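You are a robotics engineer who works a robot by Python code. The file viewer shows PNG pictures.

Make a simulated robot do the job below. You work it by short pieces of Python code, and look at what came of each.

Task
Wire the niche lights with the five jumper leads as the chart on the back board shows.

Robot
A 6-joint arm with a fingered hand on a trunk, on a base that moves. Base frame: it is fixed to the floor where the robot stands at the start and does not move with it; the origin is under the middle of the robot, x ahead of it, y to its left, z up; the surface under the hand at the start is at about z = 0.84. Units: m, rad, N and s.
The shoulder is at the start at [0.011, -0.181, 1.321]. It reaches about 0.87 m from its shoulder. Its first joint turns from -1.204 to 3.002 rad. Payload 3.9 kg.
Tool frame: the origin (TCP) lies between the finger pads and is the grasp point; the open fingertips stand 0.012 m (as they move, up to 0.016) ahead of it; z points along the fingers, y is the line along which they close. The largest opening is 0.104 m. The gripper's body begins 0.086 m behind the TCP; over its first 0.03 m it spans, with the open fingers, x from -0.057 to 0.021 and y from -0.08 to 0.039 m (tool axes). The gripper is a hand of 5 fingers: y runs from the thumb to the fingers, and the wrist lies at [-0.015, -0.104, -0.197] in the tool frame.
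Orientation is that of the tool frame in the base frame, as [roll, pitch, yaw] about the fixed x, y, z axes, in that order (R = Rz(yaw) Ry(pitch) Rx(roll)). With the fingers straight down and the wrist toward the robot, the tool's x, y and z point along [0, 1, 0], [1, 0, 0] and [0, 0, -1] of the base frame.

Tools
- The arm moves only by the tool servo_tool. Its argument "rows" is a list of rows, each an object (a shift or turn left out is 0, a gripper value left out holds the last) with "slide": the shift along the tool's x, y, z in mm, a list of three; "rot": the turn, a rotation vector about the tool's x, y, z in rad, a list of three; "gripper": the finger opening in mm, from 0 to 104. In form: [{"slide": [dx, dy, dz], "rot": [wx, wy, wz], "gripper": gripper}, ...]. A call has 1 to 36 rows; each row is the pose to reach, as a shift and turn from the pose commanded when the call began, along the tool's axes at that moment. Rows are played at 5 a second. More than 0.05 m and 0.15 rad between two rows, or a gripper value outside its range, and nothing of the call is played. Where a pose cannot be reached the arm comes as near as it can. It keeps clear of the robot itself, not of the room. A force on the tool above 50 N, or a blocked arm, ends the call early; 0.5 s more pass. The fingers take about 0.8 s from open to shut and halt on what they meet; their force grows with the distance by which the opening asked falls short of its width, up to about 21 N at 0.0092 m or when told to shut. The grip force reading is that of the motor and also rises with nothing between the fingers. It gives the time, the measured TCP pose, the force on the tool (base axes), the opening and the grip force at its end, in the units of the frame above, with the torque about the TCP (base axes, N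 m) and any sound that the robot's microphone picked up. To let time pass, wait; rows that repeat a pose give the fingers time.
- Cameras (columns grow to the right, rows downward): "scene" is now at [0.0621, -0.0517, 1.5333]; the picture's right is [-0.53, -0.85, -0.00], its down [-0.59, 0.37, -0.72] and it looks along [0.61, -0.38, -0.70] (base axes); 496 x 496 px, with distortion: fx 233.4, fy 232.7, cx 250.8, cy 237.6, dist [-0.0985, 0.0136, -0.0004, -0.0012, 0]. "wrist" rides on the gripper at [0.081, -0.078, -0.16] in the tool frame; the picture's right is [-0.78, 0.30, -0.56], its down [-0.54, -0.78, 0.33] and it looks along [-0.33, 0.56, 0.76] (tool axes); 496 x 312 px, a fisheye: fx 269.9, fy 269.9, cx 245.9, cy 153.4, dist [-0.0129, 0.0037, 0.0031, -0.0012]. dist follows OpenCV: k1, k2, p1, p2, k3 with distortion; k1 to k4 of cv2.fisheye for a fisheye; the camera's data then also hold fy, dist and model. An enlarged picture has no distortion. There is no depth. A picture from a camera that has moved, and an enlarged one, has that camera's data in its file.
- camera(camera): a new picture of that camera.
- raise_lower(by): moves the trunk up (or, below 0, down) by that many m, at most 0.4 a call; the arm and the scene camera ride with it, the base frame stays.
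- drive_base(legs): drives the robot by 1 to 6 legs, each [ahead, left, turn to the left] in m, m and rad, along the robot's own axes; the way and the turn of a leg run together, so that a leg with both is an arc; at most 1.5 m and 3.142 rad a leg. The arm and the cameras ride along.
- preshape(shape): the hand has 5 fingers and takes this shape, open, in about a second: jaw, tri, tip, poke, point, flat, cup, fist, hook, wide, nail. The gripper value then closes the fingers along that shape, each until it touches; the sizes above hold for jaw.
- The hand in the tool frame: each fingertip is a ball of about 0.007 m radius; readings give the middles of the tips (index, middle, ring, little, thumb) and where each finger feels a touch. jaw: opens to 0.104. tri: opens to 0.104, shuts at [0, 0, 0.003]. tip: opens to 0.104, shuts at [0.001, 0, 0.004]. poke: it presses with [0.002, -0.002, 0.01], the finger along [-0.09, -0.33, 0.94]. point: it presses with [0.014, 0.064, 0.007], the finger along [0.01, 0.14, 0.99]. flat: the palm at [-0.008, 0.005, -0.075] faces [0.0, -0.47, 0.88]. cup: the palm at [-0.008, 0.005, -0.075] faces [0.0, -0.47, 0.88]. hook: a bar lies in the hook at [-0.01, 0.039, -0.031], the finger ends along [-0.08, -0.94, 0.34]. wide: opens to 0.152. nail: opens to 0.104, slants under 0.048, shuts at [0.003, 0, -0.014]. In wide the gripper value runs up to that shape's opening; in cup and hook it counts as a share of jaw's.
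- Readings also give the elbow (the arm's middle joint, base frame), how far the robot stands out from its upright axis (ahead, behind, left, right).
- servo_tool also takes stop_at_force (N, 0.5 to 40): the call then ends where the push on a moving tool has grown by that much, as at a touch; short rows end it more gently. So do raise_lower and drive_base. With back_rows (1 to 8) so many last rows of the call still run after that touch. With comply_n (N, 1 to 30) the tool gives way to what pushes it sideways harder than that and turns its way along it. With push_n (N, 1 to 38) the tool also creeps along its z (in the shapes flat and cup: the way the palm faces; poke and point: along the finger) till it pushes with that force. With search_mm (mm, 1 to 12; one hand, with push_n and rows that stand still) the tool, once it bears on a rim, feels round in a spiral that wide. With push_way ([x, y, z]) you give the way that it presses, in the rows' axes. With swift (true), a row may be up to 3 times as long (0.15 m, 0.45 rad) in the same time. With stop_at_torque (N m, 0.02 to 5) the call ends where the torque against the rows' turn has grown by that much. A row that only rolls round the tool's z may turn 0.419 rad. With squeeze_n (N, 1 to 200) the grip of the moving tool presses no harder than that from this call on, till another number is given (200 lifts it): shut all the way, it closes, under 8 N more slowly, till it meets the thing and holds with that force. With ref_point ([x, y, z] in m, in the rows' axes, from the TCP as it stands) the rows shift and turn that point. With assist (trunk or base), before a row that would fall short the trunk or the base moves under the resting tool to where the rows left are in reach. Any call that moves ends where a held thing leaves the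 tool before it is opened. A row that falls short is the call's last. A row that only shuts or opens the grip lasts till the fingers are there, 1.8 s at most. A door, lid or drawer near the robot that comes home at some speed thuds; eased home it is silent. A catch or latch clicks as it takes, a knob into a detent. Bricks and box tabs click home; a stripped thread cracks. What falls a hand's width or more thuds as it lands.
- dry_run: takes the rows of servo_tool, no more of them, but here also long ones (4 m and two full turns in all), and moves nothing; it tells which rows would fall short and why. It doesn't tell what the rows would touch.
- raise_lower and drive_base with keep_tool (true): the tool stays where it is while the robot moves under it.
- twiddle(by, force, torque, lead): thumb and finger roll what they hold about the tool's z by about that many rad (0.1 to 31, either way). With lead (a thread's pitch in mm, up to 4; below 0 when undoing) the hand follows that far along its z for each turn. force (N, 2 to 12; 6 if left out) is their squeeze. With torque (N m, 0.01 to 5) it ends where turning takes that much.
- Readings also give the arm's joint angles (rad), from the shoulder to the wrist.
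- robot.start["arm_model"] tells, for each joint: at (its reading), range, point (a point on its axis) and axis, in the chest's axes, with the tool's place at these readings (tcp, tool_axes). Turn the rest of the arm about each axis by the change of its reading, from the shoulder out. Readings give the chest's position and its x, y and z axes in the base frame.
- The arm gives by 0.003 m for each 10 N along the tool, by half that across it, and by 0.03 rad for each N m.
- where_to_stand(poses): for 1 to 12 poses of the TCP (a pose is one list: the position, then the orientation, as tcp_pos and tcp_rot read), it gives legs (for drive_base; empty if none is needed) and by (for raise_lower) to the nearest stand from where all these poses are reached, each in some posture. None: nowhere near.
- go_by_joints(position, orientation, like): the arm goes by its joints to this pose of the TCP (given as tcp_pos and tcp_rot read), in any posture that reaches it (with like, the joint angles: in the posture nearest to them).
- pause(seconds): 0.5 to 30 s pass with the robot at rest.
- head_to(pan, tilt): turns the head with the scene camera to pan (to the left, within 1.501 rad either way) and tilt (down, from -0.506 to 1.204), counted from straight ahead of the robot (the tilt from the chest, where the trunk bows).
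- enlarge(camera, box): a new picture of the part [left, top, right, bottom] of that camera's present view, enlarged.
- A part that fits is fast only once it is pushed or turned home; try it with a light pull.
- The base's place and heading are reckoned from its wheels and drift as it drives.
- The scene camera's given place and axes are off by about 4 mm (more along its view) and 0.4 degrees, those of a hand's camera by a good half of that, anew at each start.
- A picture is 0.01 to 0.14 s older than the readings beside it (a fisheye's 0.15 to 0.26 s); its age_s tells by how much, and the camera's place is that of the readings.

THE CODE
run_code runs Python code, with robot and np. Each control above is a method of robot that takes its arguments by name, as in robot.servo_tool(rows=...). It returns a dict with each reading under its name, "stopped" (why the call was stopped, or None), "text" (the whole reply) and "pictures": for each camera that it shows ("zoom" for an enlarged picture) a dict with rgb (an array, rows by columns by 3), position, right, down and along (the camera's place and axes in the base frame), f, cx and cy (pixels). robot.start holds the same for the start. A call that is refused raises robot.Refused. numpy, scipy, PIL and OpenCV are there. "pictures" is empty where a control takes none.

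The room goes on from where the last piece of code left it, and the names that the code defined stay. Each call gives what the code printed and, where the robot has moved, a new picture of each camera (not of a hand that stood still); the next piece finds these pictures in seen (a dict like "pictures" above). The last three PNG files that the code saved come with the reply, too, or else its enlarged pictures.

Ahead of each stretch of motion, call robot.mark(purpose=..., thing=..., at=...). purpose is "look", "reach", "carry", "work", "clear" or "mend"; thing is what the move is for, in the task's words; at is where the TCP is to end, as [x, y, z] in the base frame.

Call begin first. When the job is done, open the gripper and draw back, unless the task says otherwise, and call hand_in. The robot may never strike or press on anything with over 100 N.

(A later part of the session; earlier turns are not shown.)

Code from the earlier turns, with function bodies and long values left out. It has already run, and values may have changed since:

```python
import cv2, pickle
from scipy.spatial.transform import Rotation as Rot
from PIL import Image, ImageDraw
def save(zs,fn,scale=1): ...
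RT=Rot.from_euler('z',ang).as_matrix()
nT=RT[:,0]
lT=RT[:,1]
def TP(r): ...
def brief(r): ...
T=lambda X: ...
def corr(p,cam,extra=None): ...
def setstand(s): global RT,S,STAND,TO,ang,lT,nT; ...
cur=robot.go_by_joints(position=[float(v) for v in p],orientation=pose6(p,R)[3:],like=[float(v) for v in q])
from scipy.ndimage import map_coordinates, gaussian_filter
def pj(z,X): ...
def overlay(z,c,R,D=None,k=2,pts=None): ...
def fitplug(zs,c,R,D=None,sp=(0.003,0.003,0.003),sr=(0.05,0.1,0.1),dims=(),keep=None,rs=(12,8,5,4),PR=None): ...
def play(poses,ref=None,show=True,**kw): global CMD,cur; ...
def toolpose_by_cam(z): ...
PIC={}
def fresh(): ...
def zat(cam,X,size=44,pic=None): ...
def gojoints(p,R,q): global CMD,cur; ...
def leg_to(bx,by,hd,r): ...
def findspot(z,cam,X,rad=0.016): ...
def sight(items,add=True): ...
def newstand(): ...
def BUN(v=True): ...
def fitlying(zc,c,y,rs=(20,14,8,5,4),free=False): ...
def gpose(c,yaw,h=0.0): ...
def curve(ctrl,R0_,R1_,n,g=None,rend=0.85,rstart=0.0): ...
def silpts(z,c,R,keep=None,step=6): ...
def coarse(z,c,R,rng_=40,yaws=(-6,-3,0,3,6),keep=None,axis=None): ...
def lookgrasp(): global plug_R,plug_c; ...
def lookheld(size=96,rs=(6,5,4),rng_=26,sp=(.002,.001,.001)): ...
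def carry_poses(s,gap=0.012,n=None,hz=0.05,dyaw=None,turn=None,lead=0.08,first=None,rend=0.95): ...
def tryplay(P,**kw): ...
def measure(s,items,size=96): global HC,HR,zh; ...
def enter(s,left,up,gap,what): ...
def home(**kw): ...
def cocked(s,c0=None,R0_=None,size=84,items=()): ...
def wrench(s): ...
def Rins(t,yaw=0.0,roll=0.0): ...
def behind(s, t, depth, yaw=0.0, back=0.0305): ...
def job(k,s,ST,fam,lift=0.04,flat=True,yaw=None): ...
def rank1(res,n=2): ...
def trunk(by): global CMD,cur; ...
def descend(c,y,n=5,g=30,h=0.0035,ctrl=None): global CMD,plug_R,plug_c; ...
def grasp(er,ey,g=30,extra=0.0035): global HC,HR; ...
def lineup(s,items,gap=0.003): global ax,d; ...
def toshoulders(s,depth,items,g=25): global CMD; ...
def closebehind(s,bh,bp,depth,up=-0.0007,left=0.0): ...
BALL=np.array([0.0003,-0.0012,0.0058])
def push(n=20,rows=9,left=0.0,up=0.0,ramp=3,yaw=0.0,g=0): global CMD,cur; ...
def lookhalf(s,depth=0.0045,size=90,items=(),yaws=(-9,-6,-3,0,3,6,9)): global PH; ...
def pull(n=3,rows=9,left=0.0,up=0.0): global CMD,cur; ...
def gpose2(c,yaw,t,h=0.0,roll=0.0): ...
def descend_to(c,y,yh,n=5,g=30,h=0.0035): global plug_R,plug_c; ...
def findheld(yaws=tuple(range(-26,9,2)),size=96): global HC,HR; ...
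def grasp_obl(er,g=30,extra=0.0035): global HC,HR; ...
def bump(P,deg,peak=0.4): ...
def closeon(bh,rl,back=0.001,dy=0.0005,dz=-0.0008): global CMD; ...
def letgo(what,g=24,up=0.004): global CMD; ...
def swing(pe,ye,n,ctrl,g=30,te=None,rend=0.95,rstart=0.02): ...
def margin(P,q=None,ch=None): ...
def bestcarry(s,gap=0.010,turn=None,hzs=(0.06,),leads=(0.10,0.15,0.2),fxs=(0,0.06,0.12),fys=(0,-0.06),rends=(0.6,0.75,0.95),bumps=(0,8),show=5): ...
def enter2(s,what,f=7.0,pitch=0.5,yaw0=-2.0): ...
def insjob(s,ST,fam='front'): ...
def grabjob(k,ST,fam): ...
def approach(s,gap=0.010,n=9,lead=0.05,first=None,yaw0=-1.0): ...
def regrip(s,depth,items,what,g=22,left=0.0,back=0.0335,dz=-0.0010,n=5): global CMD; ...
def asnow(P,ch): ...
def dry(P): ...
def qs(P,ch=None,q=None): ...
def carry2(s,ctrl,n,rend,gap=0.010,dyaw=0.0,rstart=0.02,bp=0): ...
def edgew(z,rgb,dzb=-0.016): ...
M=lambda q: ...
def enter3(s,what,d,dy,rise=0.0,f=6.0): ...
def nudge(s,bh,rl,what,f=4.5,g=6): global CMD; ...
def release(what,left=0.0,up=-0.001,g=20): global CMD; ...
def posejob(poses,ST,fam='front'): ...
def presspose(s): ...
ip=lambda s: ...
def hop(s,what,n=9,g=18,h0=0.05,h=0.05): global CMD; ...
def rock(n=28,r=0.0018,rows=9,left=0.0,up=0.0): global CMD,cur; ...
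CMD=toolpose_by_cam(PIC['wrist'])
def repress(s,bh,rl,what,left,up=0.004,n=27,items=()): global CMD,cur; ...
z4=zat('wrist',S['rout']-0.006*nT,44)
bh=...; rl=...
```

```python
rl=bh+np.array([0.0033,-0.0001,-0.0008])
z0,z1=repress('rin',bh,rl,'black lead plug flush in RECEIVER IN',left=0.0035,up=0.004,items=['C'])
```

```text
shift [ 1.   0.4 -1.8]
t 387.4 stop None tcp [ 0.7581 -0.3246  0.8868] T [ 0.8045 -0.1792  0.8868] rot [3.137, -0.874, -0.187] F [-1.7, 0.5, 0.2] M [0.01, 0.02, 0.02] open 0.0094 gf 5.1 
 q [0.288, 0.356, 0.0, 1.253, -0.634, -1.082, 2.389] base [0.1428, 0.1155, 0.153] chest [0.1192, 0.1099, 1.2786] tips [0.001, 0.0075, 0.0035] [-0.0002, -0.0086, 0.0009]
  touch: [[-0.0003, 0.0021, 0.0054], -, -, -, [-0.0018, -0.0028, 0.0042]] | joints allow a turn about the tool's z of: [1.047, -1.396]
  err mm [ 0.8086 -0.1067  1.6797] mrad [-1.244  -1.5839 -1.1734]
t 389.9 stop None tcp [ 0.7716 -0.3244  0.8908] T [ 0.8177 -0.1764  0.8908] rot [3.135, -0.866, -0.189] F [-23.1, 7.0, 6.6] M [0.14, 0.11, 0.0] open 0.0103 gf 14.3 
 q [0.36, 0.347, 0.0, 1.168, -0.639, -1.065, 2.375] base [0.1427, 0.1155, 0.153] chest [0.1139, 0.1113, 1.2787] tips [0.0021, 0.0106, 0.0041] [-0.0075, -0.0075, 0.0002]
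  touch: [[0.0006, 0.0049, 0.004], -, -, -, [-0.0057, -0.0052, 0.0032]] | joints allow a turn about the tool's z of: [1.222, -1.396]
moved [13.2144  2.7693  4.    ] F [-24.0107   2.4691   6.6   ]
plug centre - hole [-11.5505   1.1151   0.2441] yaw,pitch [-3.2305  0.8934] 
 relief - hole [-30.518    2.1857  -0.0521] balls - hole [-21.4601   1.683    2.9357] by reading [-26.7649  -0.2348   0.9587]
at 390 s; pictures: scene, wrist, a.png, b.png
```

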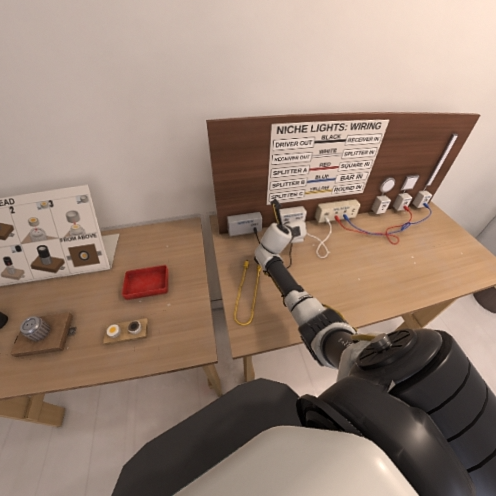

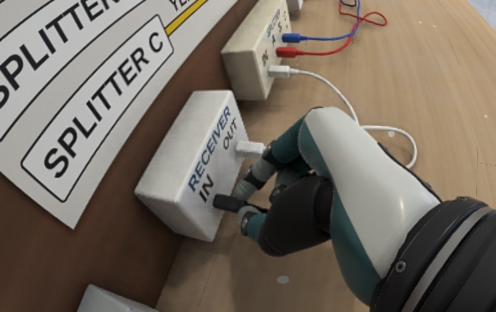

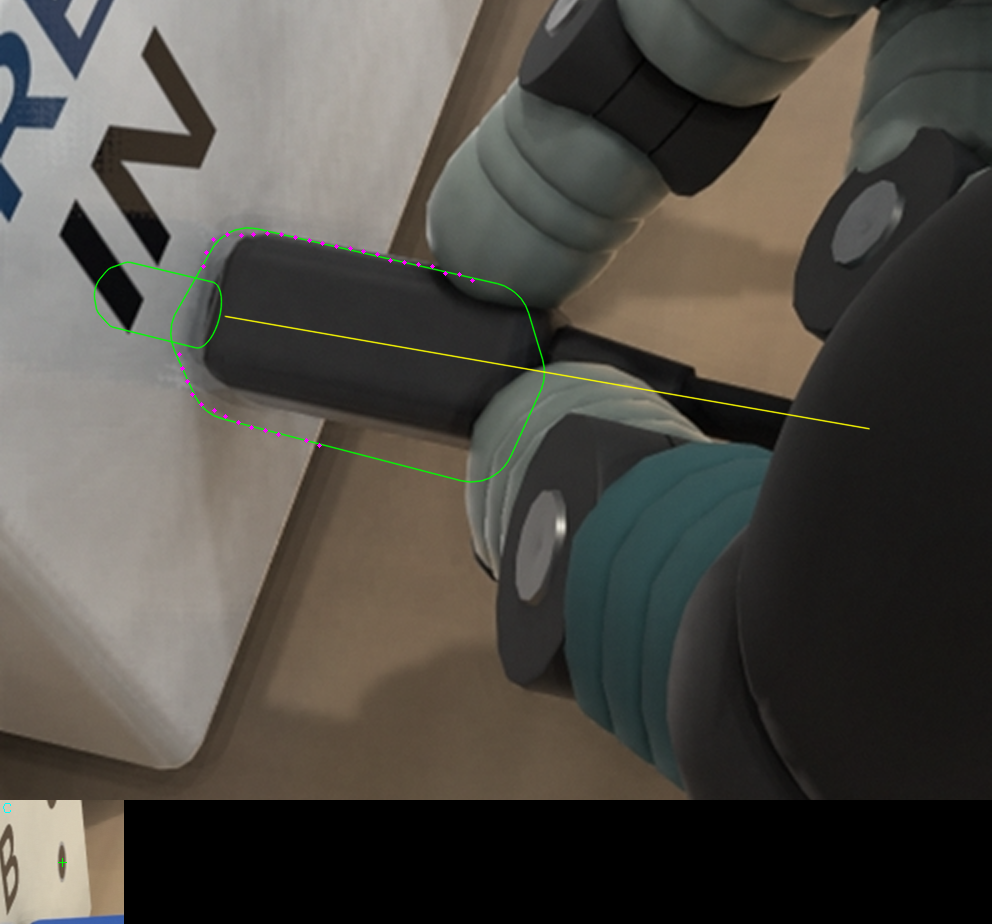

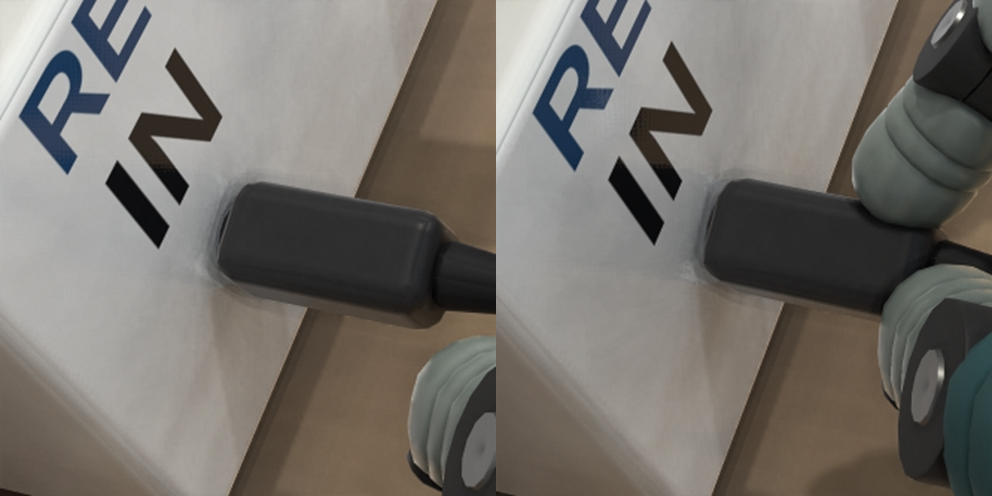

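```python
fresh(); CMD=toolpose_by_cam(PIC['wrist'])
robot.mark(purpose='clear',thing='black lead plug in RECEIVER IN',at=[float(v) for v in CMD[0]-0.015*nT+[0,0,0.003]])
push(3.0,4,left=-0.002,up=-0.001,ramp=3)
fresh(); p0,R0c=toolpose_by_cam(PIC['wrist']); CMD=(p0,R0c)
play([(p0-0.001*nT,R0c,17),(p0-0.004*nT,R0c,21),(p0-0.009*nT+[0,0,0.002],R0c,21)])
fresh(); z4=zat('wrist',S['rin']-0.006*nT,44); save([z0,z4],'b.png',1.4); print(T(toolpose_by_cam(PIC['wrist'])[0]))
```

```text
t 391.0 stop None tcp [ 0.7697 -0.3255  0.8897] T [ 0.8162 -0.1778  0.8897] rot [3.137, -0.87, -0.188] F [-6.2, 1.3, 4.1] M [0.08, 0.03, -0.04] open 0.0072 gf 21.7 
 q [0.332, 0.353, 0.0, 1.204, -0.635, -1.073, 2.381] base [0.143, 0.1155, 0.153] chest [0.1183, 0.1103, 1.278] tips [0.0017, 0.0087, 0.0028] [-0.0069, -0.0065, 0.0014]
  touch: [[0.0013, 0.0049, 0.004], -, -, -, [-0.0058, -0.0043, 0.0027]] | joints allow a turn about the tool's z of: [1.047, -1.396]
moved [-1.6556 -1.4418 -1.1   ] F [-6.3341  0.095   4.1   ]
t 392.1 stop None tcp [ 0.7629 -0.3234  0.8895] T [ 0.8091 -0.177   0.8895] rot [3.137, -0.87, -0.188] F [0.1, -0.3, 0.3] M [0.01, -0.01, -0.03] open 0.0226 gf 0.0 
 q [0.305, 0.353, 0.0, 1.244, -0.63, -1.089, 2.379] base [0.1428, 0.1155, 0.153] chest [0.1196, 0.1079, 1.2791] tips [0.0002, 0.0181, 0.004] [0.0008, -0.0198, 0.003]
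  joints allow a turn about the tool's z of: [1.047, -1.396]
  err mm [ 2.4046  1.2058 -1.7162] mrad [-2.0755 -1.0063  2.2086]
[ 0.8107 -0.1772  0.888 ]
at 392 s; pictures: scene, wrist, b.png
```

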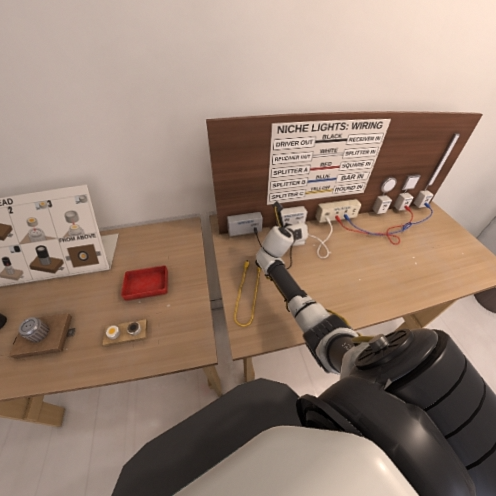

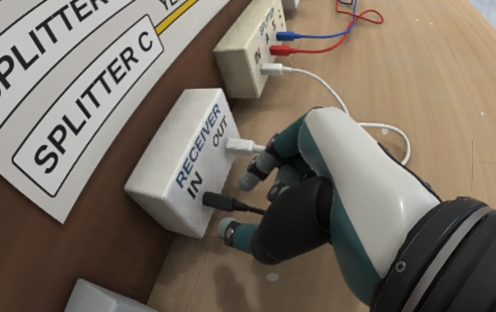

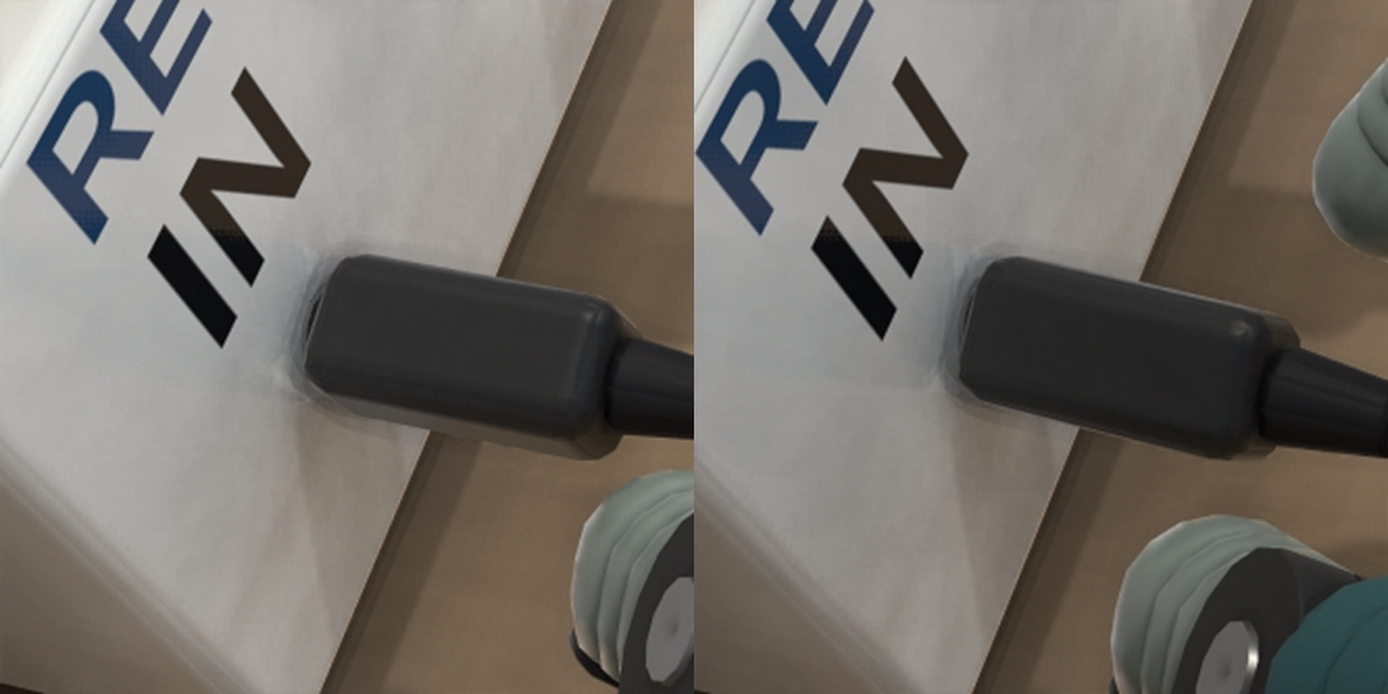

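```python
z=zat('wrist',S['rin']-0.014*nT,48); zc=corr(z,'wrist')
best=None
for roll in [-35,-25,25,35]:
    R0_=RT@Rot.from_euler('x',np.radians(roll)).as_matrix()
    kf=lambda j,X,p_:(j==1)
    c,Rr=coarse(zc,S['rin']-0.0137*nT,R0_,24,(-2,0,2),kf)
    c,Rr,res_,pts=fitplug(zc,c,Rr,sp=(.002,.002,.0006),sr=(0.2,0.04,.04),rs=(5,4,3),keep=kf)
    print(roll,RT.T@(c-S['rin'])*1000,np.degrees(Rot.from_matrix(RT.T@Rr).as_euler('xyz')),res_ if np.isscalar(res_) else '')
    im=overlay(zc,c,Rr,pts=pts[0]); best=[im] if best is None else best+[im]
save(best,'a.png',0.45)
```

```text
-35 [-11.7758  -1.3521   1.798 ] [-33.376   -1.5832  -2.5705] 
-25 [-11.7254  -1.3472   1.8438] [-23.3668  -1.2821  -2.6975] 
25 [-10.5959  -0.4982   1.3077] [25.4296 -1.2846  1.4879] 
35 [-10.8119  -0.2764   1.3602] [35.3709 -1.635   1.3532]
at 392 s; pictures: a.png
```

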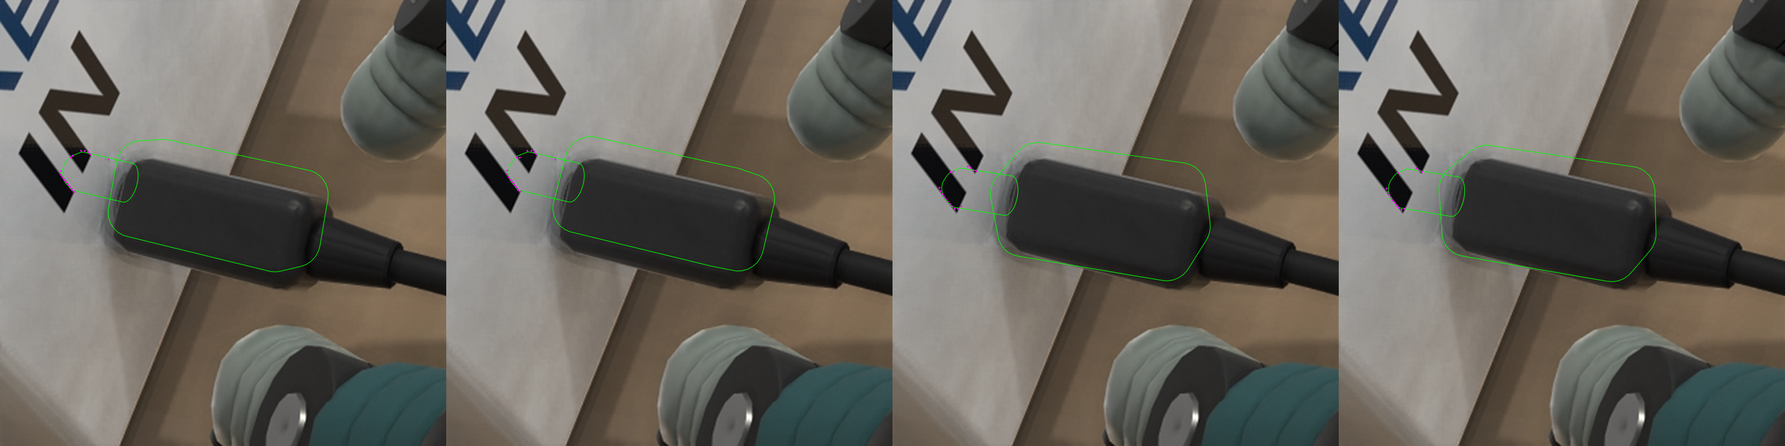

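```python
kf=lambda j,X,p_:(j==0 and X[0]>-0.010)
R0_=RT@Rot.from_euler('x',np.radians(-28)).as_matrix()
c,Rr=coarse(zc,S['rin']-0.0137*nT,R0_,30,(-2,0,2),kf)
c,Rr,res_,pts=fitplug(zc,c,Rr,sp=(.002,.002,.0006),sr=(0.2,0.04,.04),rs=(5,4,3),keep=kf)
print(RT.T@(c-S['rin'])*1000,np.degrees(Rot.from_matrix(RT.T@Rr).as_euler('xyz')))
def rims(zc,c,Rr,gs=(0,0.0005,0.001,0.0015),k=5):
    out=[]; a=np.linspace(0,2*np.pi,60); u0=pj(zc,(c+0.013*Rr[:,0])[None])[0]; l,t=int(u0[0])-50,int(u0[1])-50
    for g in gs:
        im=cv2.resize(zc['rgb'][t:t+100,l:l+100],None,fx=k,fy=k,interpolation=cv2.INTER_CUBIC); im=np.clip(im*1.6,0,255).astype(np.uint8)
        X=c+(0.013+g)*Rr[:,0]+0.0037*(np.cos(a)[:,None]*lT+np.sin(a)[:,None]*np.array([0,0,1.]))
        for u in (pj(zc,X)-[l,t]+0.5)*k-0.5: cv2.circle(im,(int(round(u[0])),int(round(u[1]))),1,(0,255,255),-1)
        cv2.putText(im,'%.1f'%(g*1000),(5,20),0,0.7,(0,255,255)); out.append(im)
    return out
save(overlay(zc,c,Rr,pts=pts[0]),'a.png',0.8); save(rims(zc,c,Rr),'b.png',0.8)
```

```text
[-12.6756   0.496   -0.153 ] [-22.3269  -0.1439  -2.9678]
at 392 s; pictures: a.png, b.png
```

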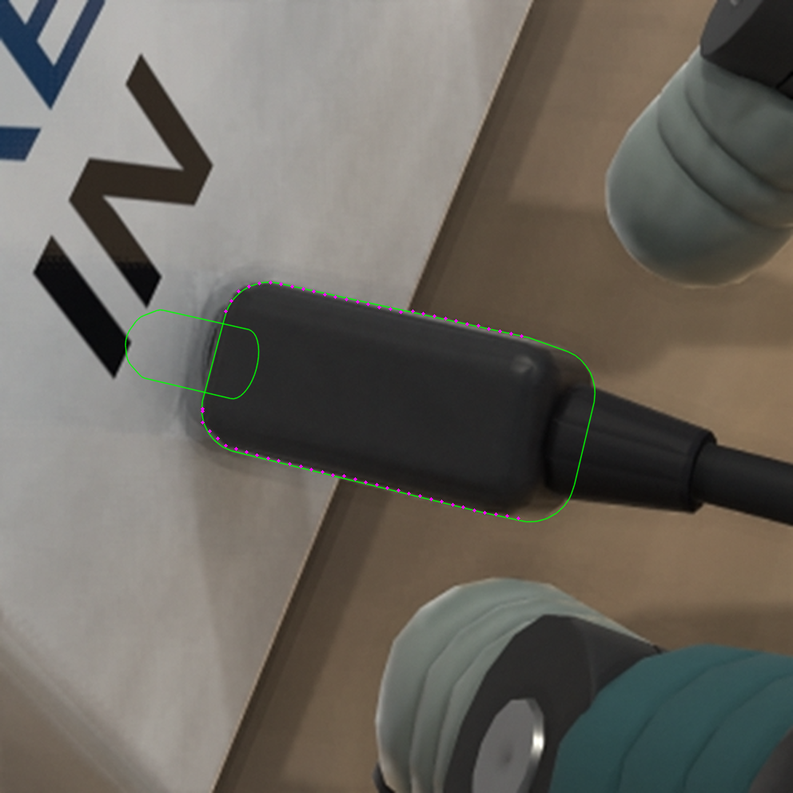

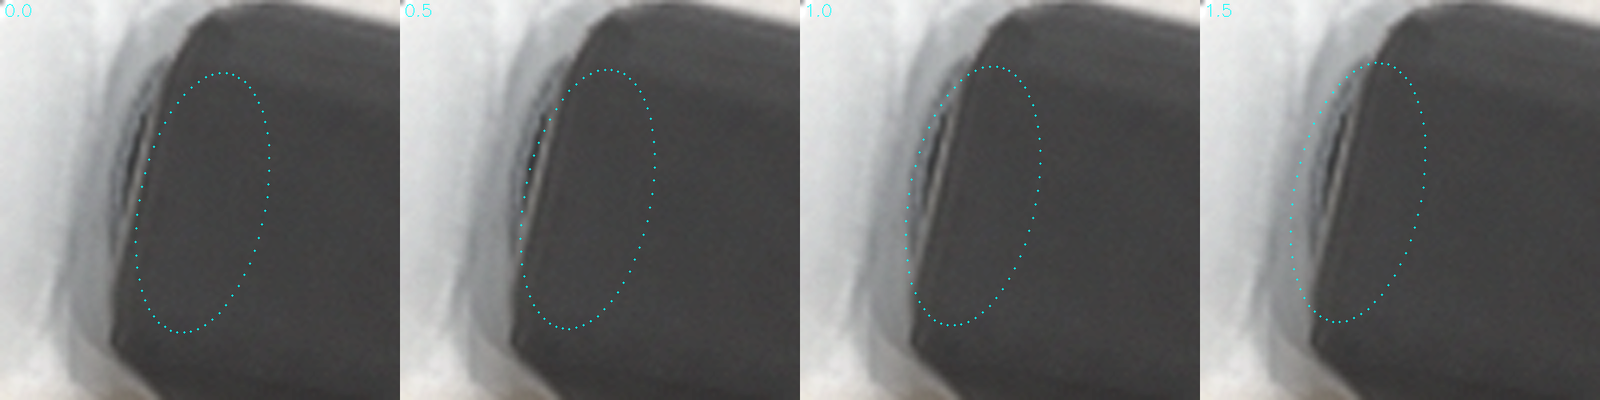

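```python
p,R=toolpose_by_cam(z); bh=RT.T@(p+R@BALL-S['rin']); rl=RT.T@(c-0.019*Rr[:,0]-S['rin']); print(bh*1000,rl*1000)
def lookblack(s,roll=-22,size=48):
    fresh(); z=zat('wrist',S[s]-0.014*nT,size); zc=corr(z,'wrist'); kf=lambda j,X,p_:(j==0 and X[0]>-0.008)
    best=None; img=gaussian_filter(z['rgb'].astype(float).mean(2),1)
    R0_=RT@Rot.from_euler('x',np.radians(roll)).as_matrix()
    c,Rr=coarse(zc,S[s]-0.0135*nT,R0_,30,(-3,-1,1,3),kf)
    c,Rr,_,pts=fitplug(zc,c,Rr,sp=(.002,.002,.0006),sr=(0.2,0.04,.04),rs=(5,4,3),keep=kf)
    p,R=toolpose_by_cam(z); bh=RT.T@(p+R@BALL-S[s]); rl=RT.T@(c-0.019*Rr[:,0]-S[s])
    print('centre',RT.T@(c-S[s])*1000,'roll,pitch(down),yaw',np.degrees(Rot.from_matrix(RT.T@Rr).as_euler('xyz')),'balls',bh*1000,'relief',rl*1000)
    save(overlay(zc,c,Rr,pts=pts[0]),'a.png',0.8); save(rims(zc,c,Rr),'b.png',0.8); return bh,rl
fresh(); p0,R0c=toolpose_by_cam(PIC['wrist']); CMD=(p0,R0c)
e=rl+np.array([-0.0015,-0.0008,-0.0010])-bh; sh=RT@e; print(e*1000)
robot.mark(purpose='work',thing='black lead plug flush in RECEIVER IN',at=[float(v) for v in p0])
play([(p0+sh*0.8,R0c,18),(p0+sh,R0c,10),(p0+sh,R0c,0),(p0+sh,R0c,0)])
fresh(); CMD=toolpose_by_cam(PIC['wrist'])
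push(22,7,left=0.002,up=0.003,ramp=4)
bh,rl=lookblack('rin')
```

```text
[-29.2115   1.7433   1.1136] [-31.65     1.4797  -0.2007]
[-3.9385 -1.0636 -2.3142]
t 393.8 stop None tcp [ 0.7599 -0.3242  0.8873] T [ 0.8063 -0.1784  0.8873] rot [3.137, -0.87, -0.188] F [-0.3, 0.4, 1.5] M [0.02, 0.0, 0.0] open 0.0087 gf 5.4 
 q [0.288, 0.354, 0.0, 1.26, -0.628, -1.093, 2.384] base [0.1428, 0.1155, 0.153] chest [0.1194, 0.108, 1.2791] tips [0.0021, 0.0057, 0.0027] [0.0012, -0.0094, 0.0022]
  mean force: [-0.33, 0.15, 0.54] | touch: [[0.0001, 0.0012, 0.0046], -, -, -, [-0.0014, -0.003, 0.0048]] | joints allow a turn about the tool's z of: [1.047, -1.396]
  err mm [-0.3947 -0.182   1.595 ] mrad [-2.4214  0.849  -0.3946]
t 395.8 stop None tcp [ 0.7698 -0.3247  0.8927] T [ 0.8161 -0.177   0.8927] rot [3.139, -0.868, -0.191] F [-14.7, 2.1, 5.3] M [0.02, 0.06, 0.02] open 0.0086 gf 8.2 
 q [0.339, 0.351, 0.0, 1.204, -0.63, -1.08, 2.37] base [0.1428, 0.1155, 0.153] chest [0.1165, 0.1097, 1.2791] tips [0.0014, 0.0078, 0.0027] [-0.0054, -0.0074, 0.0009]
  mean force: [-15.59, 2.72, 4.61] | touch: [[0.0001, 0.0023, 0.0043], -, -, -, [-0.0043, -0.0054, 0.0044]] | joints allow a turn about the tool's z of: [1.222, -1.396]
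moved [9.8139 1.3953 5.4   ] F [-14.8308  -0.7391   5.3   ]
centre [-13.6698   0.0625  -0.2248] roll,pitch(down),yaw [-28.5534  -0.5914  -1.1838] balls [-24.6492   1.7151   4.6076] relief [-32.6648   0.455   -0.421 ]
at 396 s; pictures: scene, wrist, a.png, b.png
```

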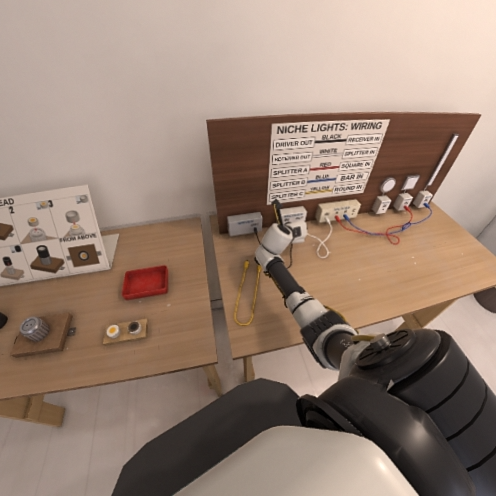

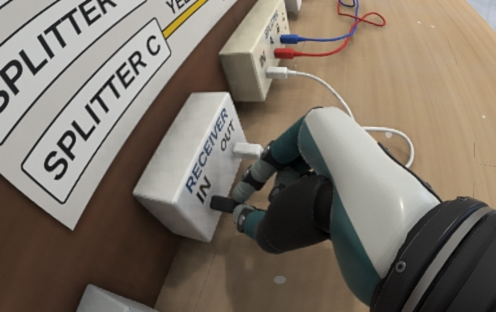

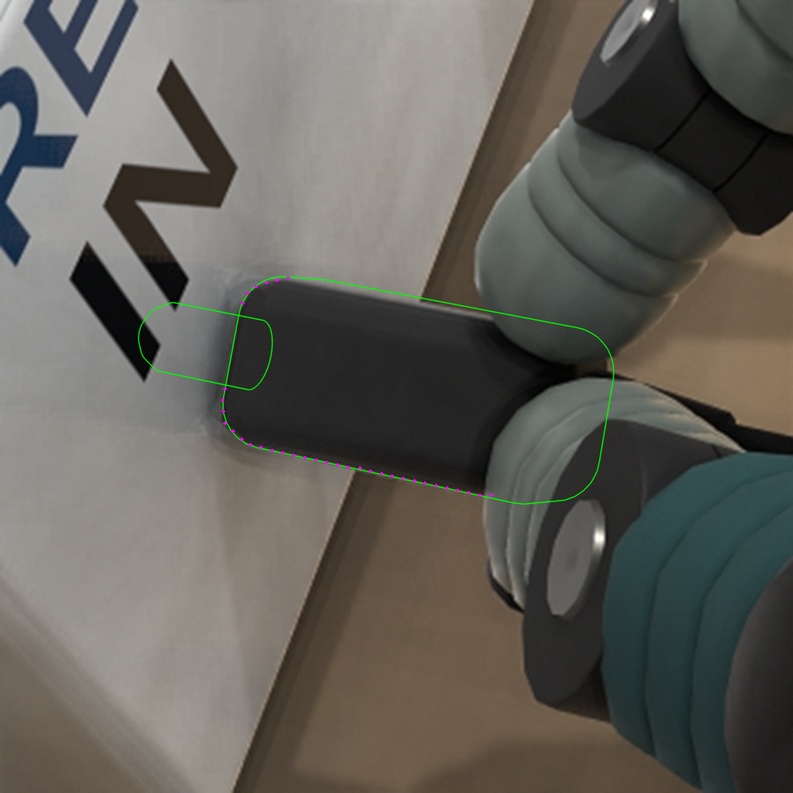

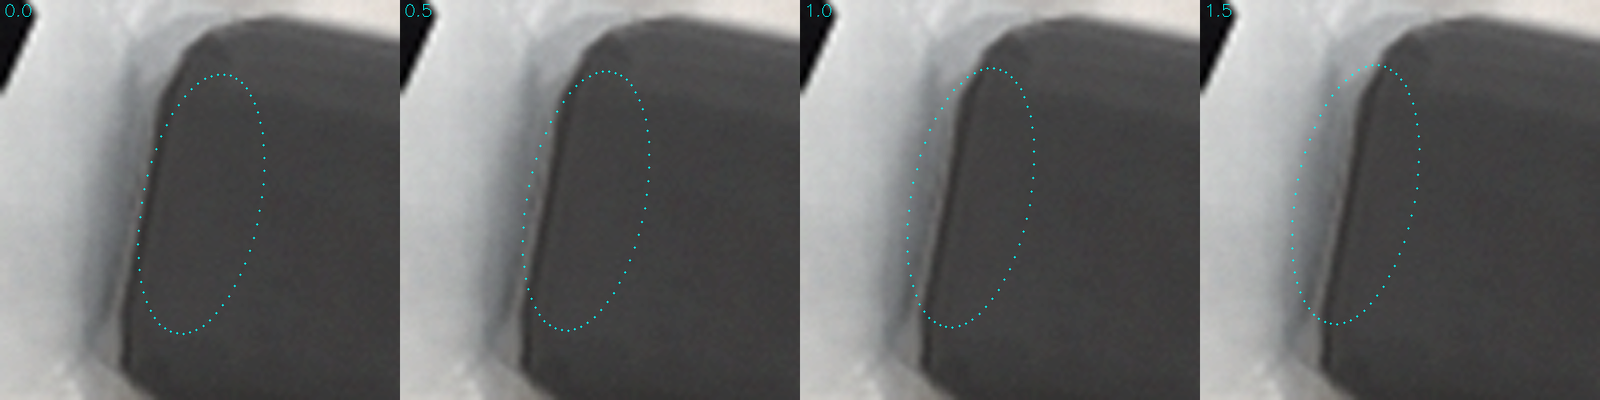

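```python
fresh(); CMD=toolpose_by_cam(PIC['wrist'])
robot.mark(purpose='clear',thing='black lead plug in RECEIVER IN',at=[float(v) for v in CMD[0]-0.012*nT+[0,0,0.003]])
push(3.0,3,left=-0.001,up=0.0,ramp=2)
fresh(); p0,R0c=toolpose_by_cam(PIC['wrist']); CMD=(p0,R0c)
play([(p0-0.001*nT,R0c,17),(p0-0.004*nT+[0,0,0.001],R0c,21),(p0-0.007*nT+[0,0,0.003],R0c,21)])
lookblack('rin',-28); rinim=Image.open('b.png').copy()
if hop('drv','black lead plug in DRIVER OUT',n=9,h0=0.045,h=0.05):
    bh,rl=lookblack('drv',0); rinim.save('c.png')
```

```text
t 396.8 stop None tcp [ 0.7671 -0.3252  0.893 ] T [ 0.8136 -0.178   0.893 ] rot [3.14, -0.87, -0.191] F [-7.1, 0.3, 3.4] M [0.02, 0.03, -0.02] open 0.0057 gf 5.3 
 q [0.326, 0.353, 0.0, 1.223, -0.63, -1.086, 2.372] base [0.1429, 0.1155, 0.153] chest [0.1196, 0.1096, 1.2781] tips [0.0007, 0.0072, 0.0023] [-0.0047, -0.0083, 0.0022]
  touch: [[-0.0001, 0.0029, 0.0062], -, -, -, [-0.0033, -0.0055, 0.006]] | joints allow a turn about the tool's z of: [1.047, -1.396]
moved [-2.5553 -1.0052  0.3   ] F [-7.0271 -1.0582  3.4   ]
t 397.8 stop None tcp [ 0.7633 -0.3246  0.8936] T [ 0.8097 -0.1781  0.8936] rot [3.14, -0.87, -0.191] F [-0.3, 0.3, -0.4] M [-0.02, 0.0, -0.02] open 0.0222 gf 0.0 
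 q [0.309, 0.354, 0.0, 1.251, -0.623, -1.096, 2.37] base [0.1428, 0.1155, 0.153] chest [0.1218, 0.1077, 1.2791] tips [-0.0001, 0.0179, 0.0043] [0.0003, -0.0185, 0.0031]
  joints allow a turn about the tool's z of: [1.047, -1.396]
  err mm [ 3.7349 -0.3735 -1.3126] mrad [-0.1342 -1.0619 -0.0667]
centre [-13.7993  -0.5579  -0.1949] roll,pitch(down),yaw [-28.6163  -1.2978  -2.4475] balls [-29.6939   1.1514   5.3027] relief [-32.7771   0.2532  -0.6253]
margins [0.64, 0.66, 0.69, 0.67, 0.6, 0.54, 0.51, 0.49, 0.49] end q [ 0.39  0.09  0.    1.18 -0.9  -1.15  2.43] step 0.029 0.001
t 400.3 stop None tcp [ 0.7837 -0.1973  0.8877] T [ 0.8055 -0.0493  0.8877] rot [3.14, -0.87, -0.191] F [0.0, -0.3, -0.5] M [-0.02, 0.02, -0.01] open 0.0166 gf 0.1 
 q [0.398, 0.08, 0.0, 1.187, -0.906, -1.164, 2.416] base [0.1428, 0.1155, 0.153] chest [0.121, 0.1099, 1.2797] tips [0.0004, 0.0156, 0.0042] [-0.0005, -0.0167, 0.0032]
  joints allow a turn about the tool's z of: [1.047, -1.745]
  err mm [0.6498 1.5331 1.8033] mrad [-1.0263  2.6643 -0.5301]
centre [-14.3919   0.3549  -0.7875] roll,pitch(down),yaw [ 1.9793 -0.6077 -1.9344] balls [-35.4982   1.1807  -0.9161] relief [-33.38     0.9962  -0.989 ]
at 400 s; pictures: scene, wrist, a.png, b.png, c.png
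```

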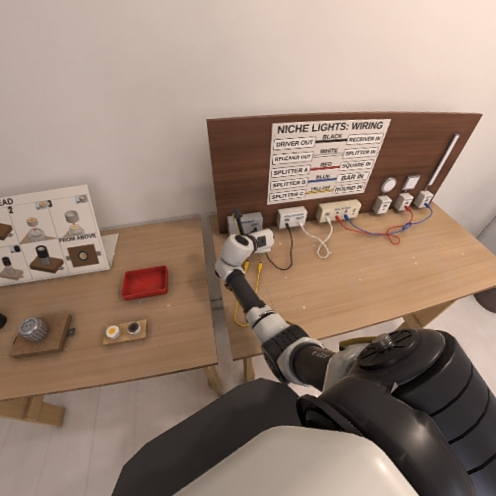

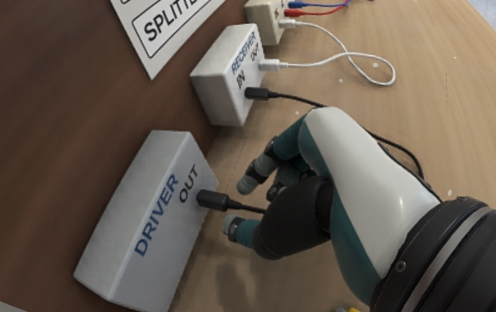

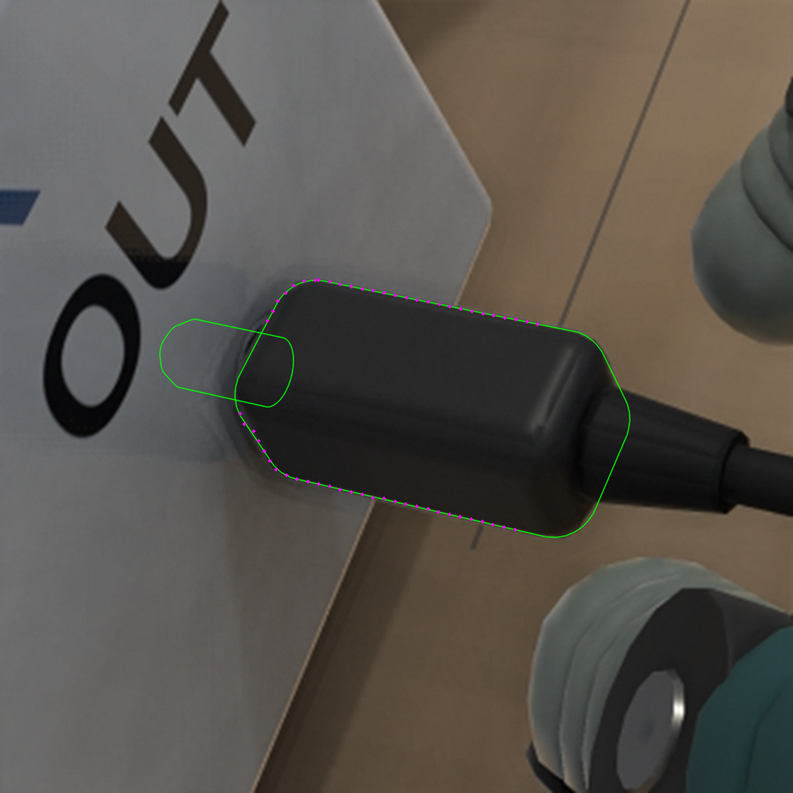

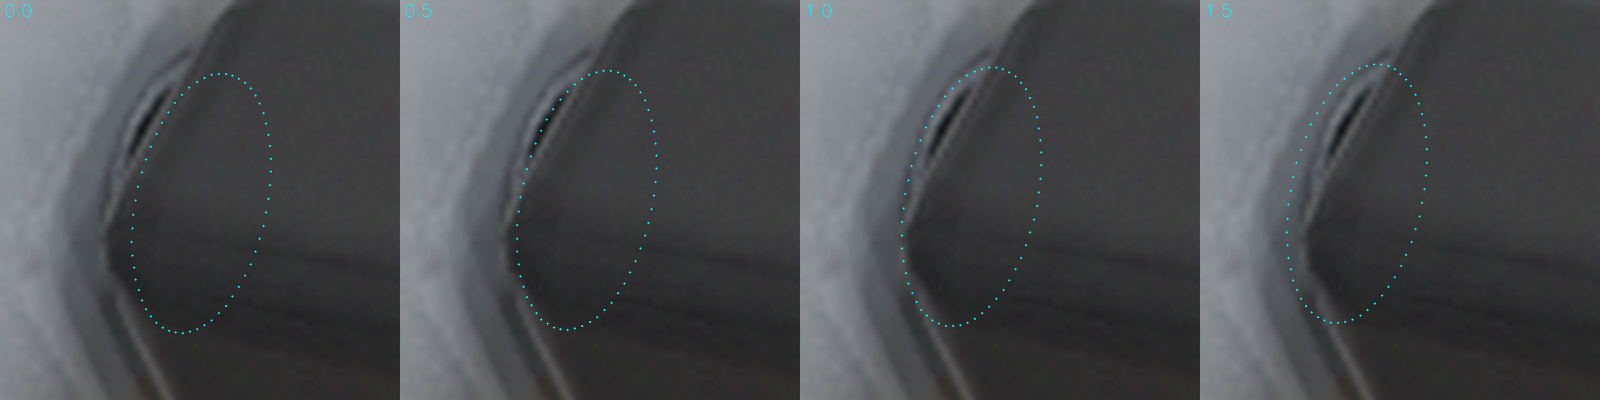

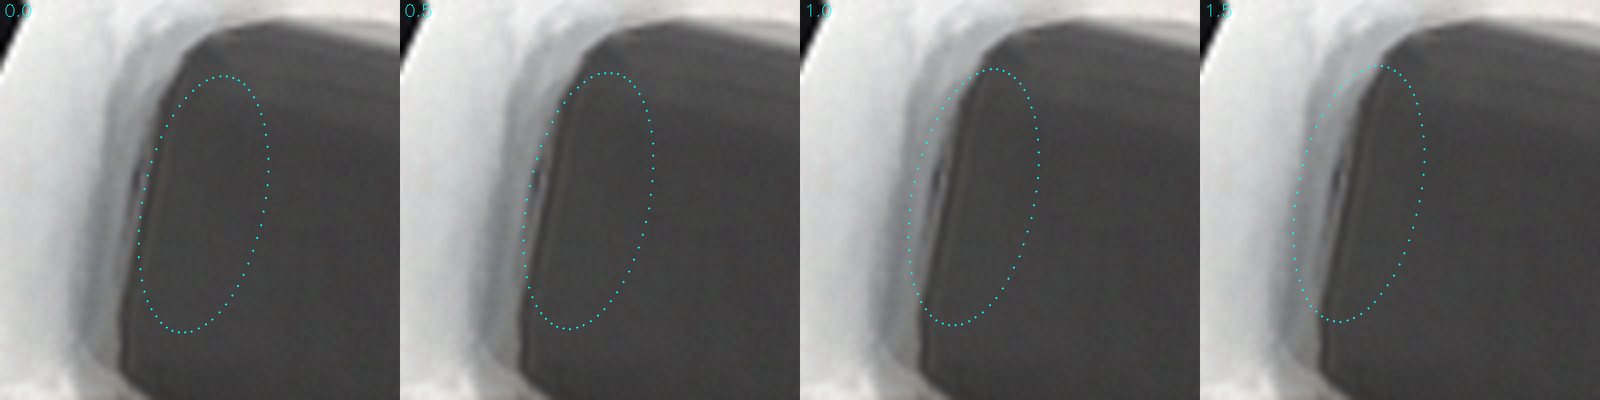

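```python
fresh(); p0,R0c=toolpose_by_cam(PIC['wrist']); CMD=(p0,R0c)
e=rl+np.array([-0.001,-0.0003,-0.0010])-bh; sh=RT@e; print(e*1000)
robot.mark(purpose='work',thing='black lead plug flush in DRIVER OUT',at=[float(v) for v in p0+0.004*nT])
play([(p0+sh*0.8,R0c,14),(p0+sh,R0c,8),(p0+sh,R0c,0),(p0+sh,R0c,0)])
fresh(); CMD=toolpose_by_cam(PIC['wrist'])
push(24,8,left=0.0012,up=0.003,ramp=5)
bh,rl=lookblack('drv',0)
```

```text
[ 1.1182 -0.4845 -1.0729]
t 402.0 stop None tcp [ 0.7829 -0.1985  0.8859] T [ 0.805  -0.0506  0.8859] rot [3.14, -0.87, -0.191] F [-0.6, -0.2, -0.1] M [0.0, -0.02, -0.03] open 0.0061 gf 21.0 
 q [0.398, 0.082, 0.0, 1.183, -0.906, -1.162, 2.417] base [0.1428, 0.1155, 0.153] chest [0.1205, 0.1099, 1.2797] tips [0.0021, 0.0065, 0.0028] [-0.0003, -0.0074, 0.002]
  mean force: [-1.42, 0.12, 0.28] | touch: [[0.0015, 0.0036, 0.0034], -, -, -, [-0.0002, -0.0027, 0.0027]] | joints allow a turn about the tool's z of: [1.047, -1.745]
  err mm [-0.5399 -0.4957  0.9745] mrad [ 0.679  -0.7436 -1.3596]
t 404.2 stop None tcp [ 0.7865 -0.2016  0.8915] T [ 0.8091 -0.053   0.8915] rot [-3.138, -0.868, -0.203] F [-25.0, 3.3, 5.9] M [0.02, 0.08, -0.21] open 0.0032 gf 19.9 
 q [0.433, 0.087, 0.0, 1.138, -0.899, -1.164, 2.421] base [0.1427, 0.1155, 0.153] chest [0.1143, 0.1118, 1.2784] tips [0.0021, 0.0065, 0.0028] [-0.0043, -0.0066, 0.0013]
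  mean force: [-22.15, 3.7, 4.71] | touch: [[0.0026, 0.0049, 0.0079], -, -, -, [-0.0041, -0.0005, 0.0036]] | joints allow a turn about the tool's z of: [1.047, -1.745]
moved [ 4.1247 -2.3574  5.6   ] F [-25.1708  -1.5234   5.9   ]
centre [-13.7683  -0.9459   0.208 ] roll,pitch(down),yaw [ 1.5627 -0.4181  4.8996] balls [-29.9907   0.1229   3.5183] relief [-32.6984  -2.5686   0.0694]
at 404 s; pictures: scene, wrist, a.png, b.png
```

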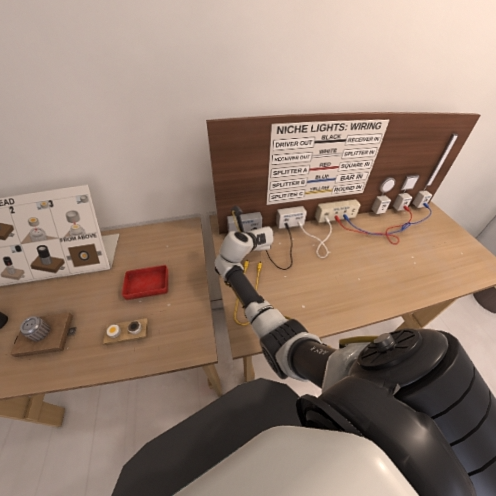

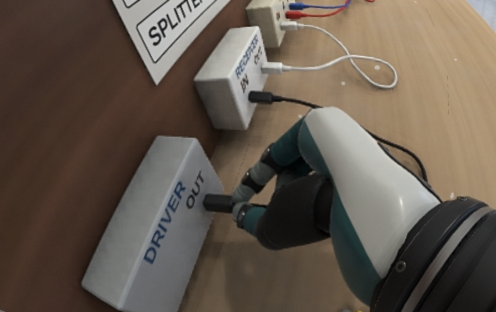

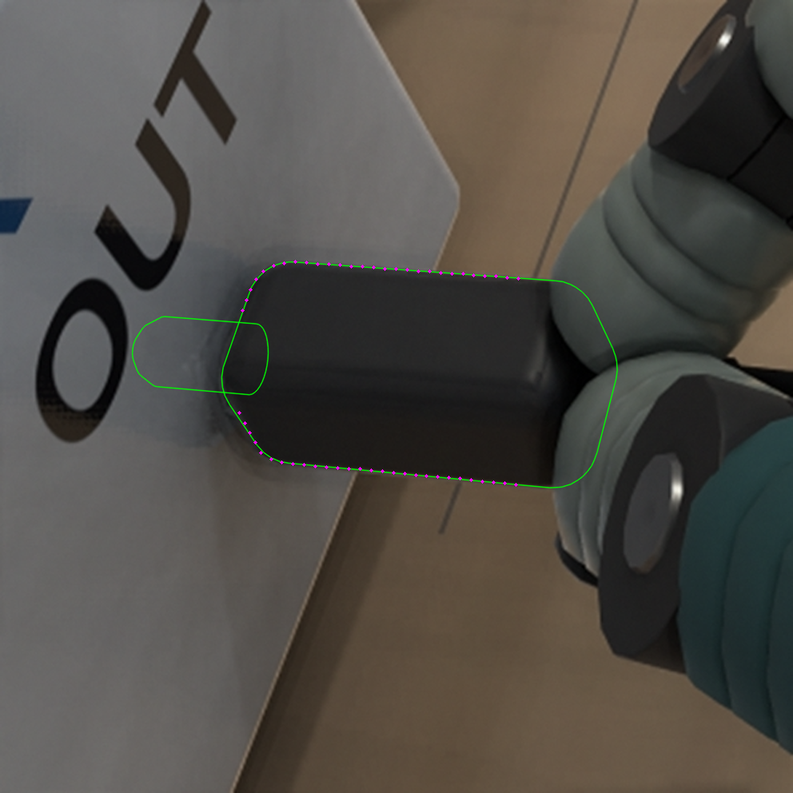

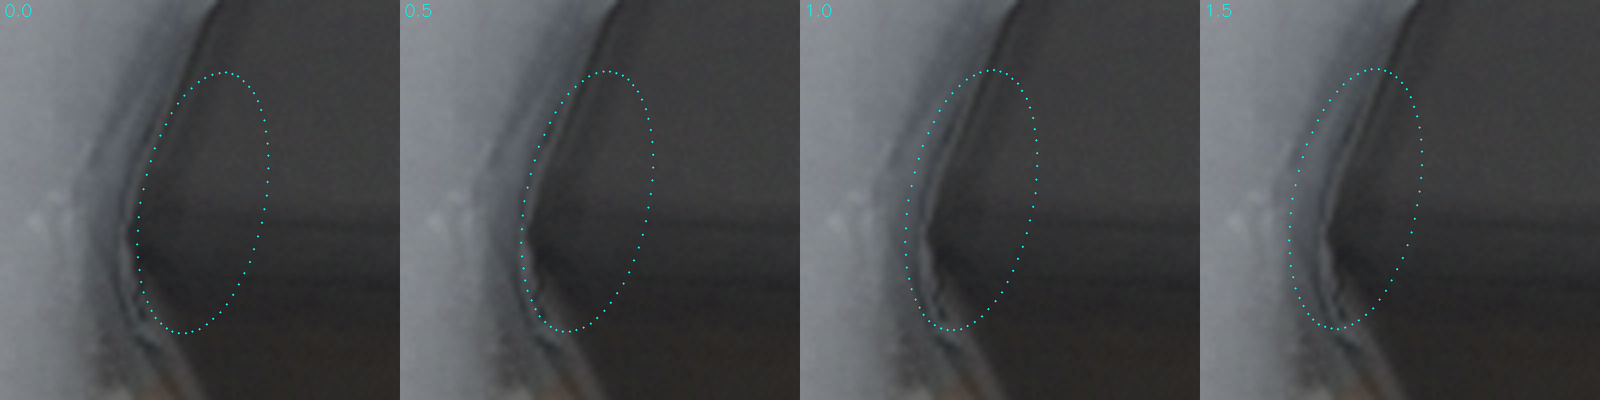

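```python
fresh(); CMD=toolpose_by_cam(PIC['wrist'])
push(25,6,left=0.003,up=-0.0003,ramp=4)
bh,rl=lookblack('drv',0); im1=Image.open('b.png').copy()
yawnow=np.degrees(np.arctan2(-rl[1],0.032)); print('rear offset',rl*1000)
if abs(rl[1])<0.0015:
    release('black lead plug in DRIVER OUT',left=-0.002,up=-0.001)
    bh,rl=lookblack('drv',0); im1.save('c.png')
```

```text
t 405.5 stop None tcp [ 0.788  -0.1978  0.8918] T [ 0.8098 -0.049   0.8918] rot [3.14, -0.867, -0.205] F [-26.2, 1.3, 5.0] M [-0.01, 0.09, -0.28] open 0.0018 gf 20.7 
 q [0.44, 0.082, 0.0, 1.129, -0.909, -1.168, 2.426] base [0.1427, 0.1155, 0.153] chest [0.1135, 0.1102, 1.2793] tips [0.0011, 0.0063, 0.004] [-0.0005, -0.0025, 0.0007]
  mean force: [-25.97, 1.44, 5.77] | touch: [[0.0009, 0.0069, 0.0086], -, -, -, [-0.0019, -0.0002, 0.0058]] | joints allow a turn about the tool's z of: [1.047, -1.745]
moved [0.7486 4.0162 0.3   ] F [-25.9678  -3.7154   5.    ]
centre [-14.0621  -1.3843   0.3774] roll,pitch(down),yaw [ 0.338  -0.2564  4.0046] balls [-30.1853   0.9187   3.882 ] relief [-33.0155  -2.7112   0.2924]
rear offset [-33.0155  -2.7112   0.2924]
at 406 s; pictures: scene, wrist, a.png, b.png
```

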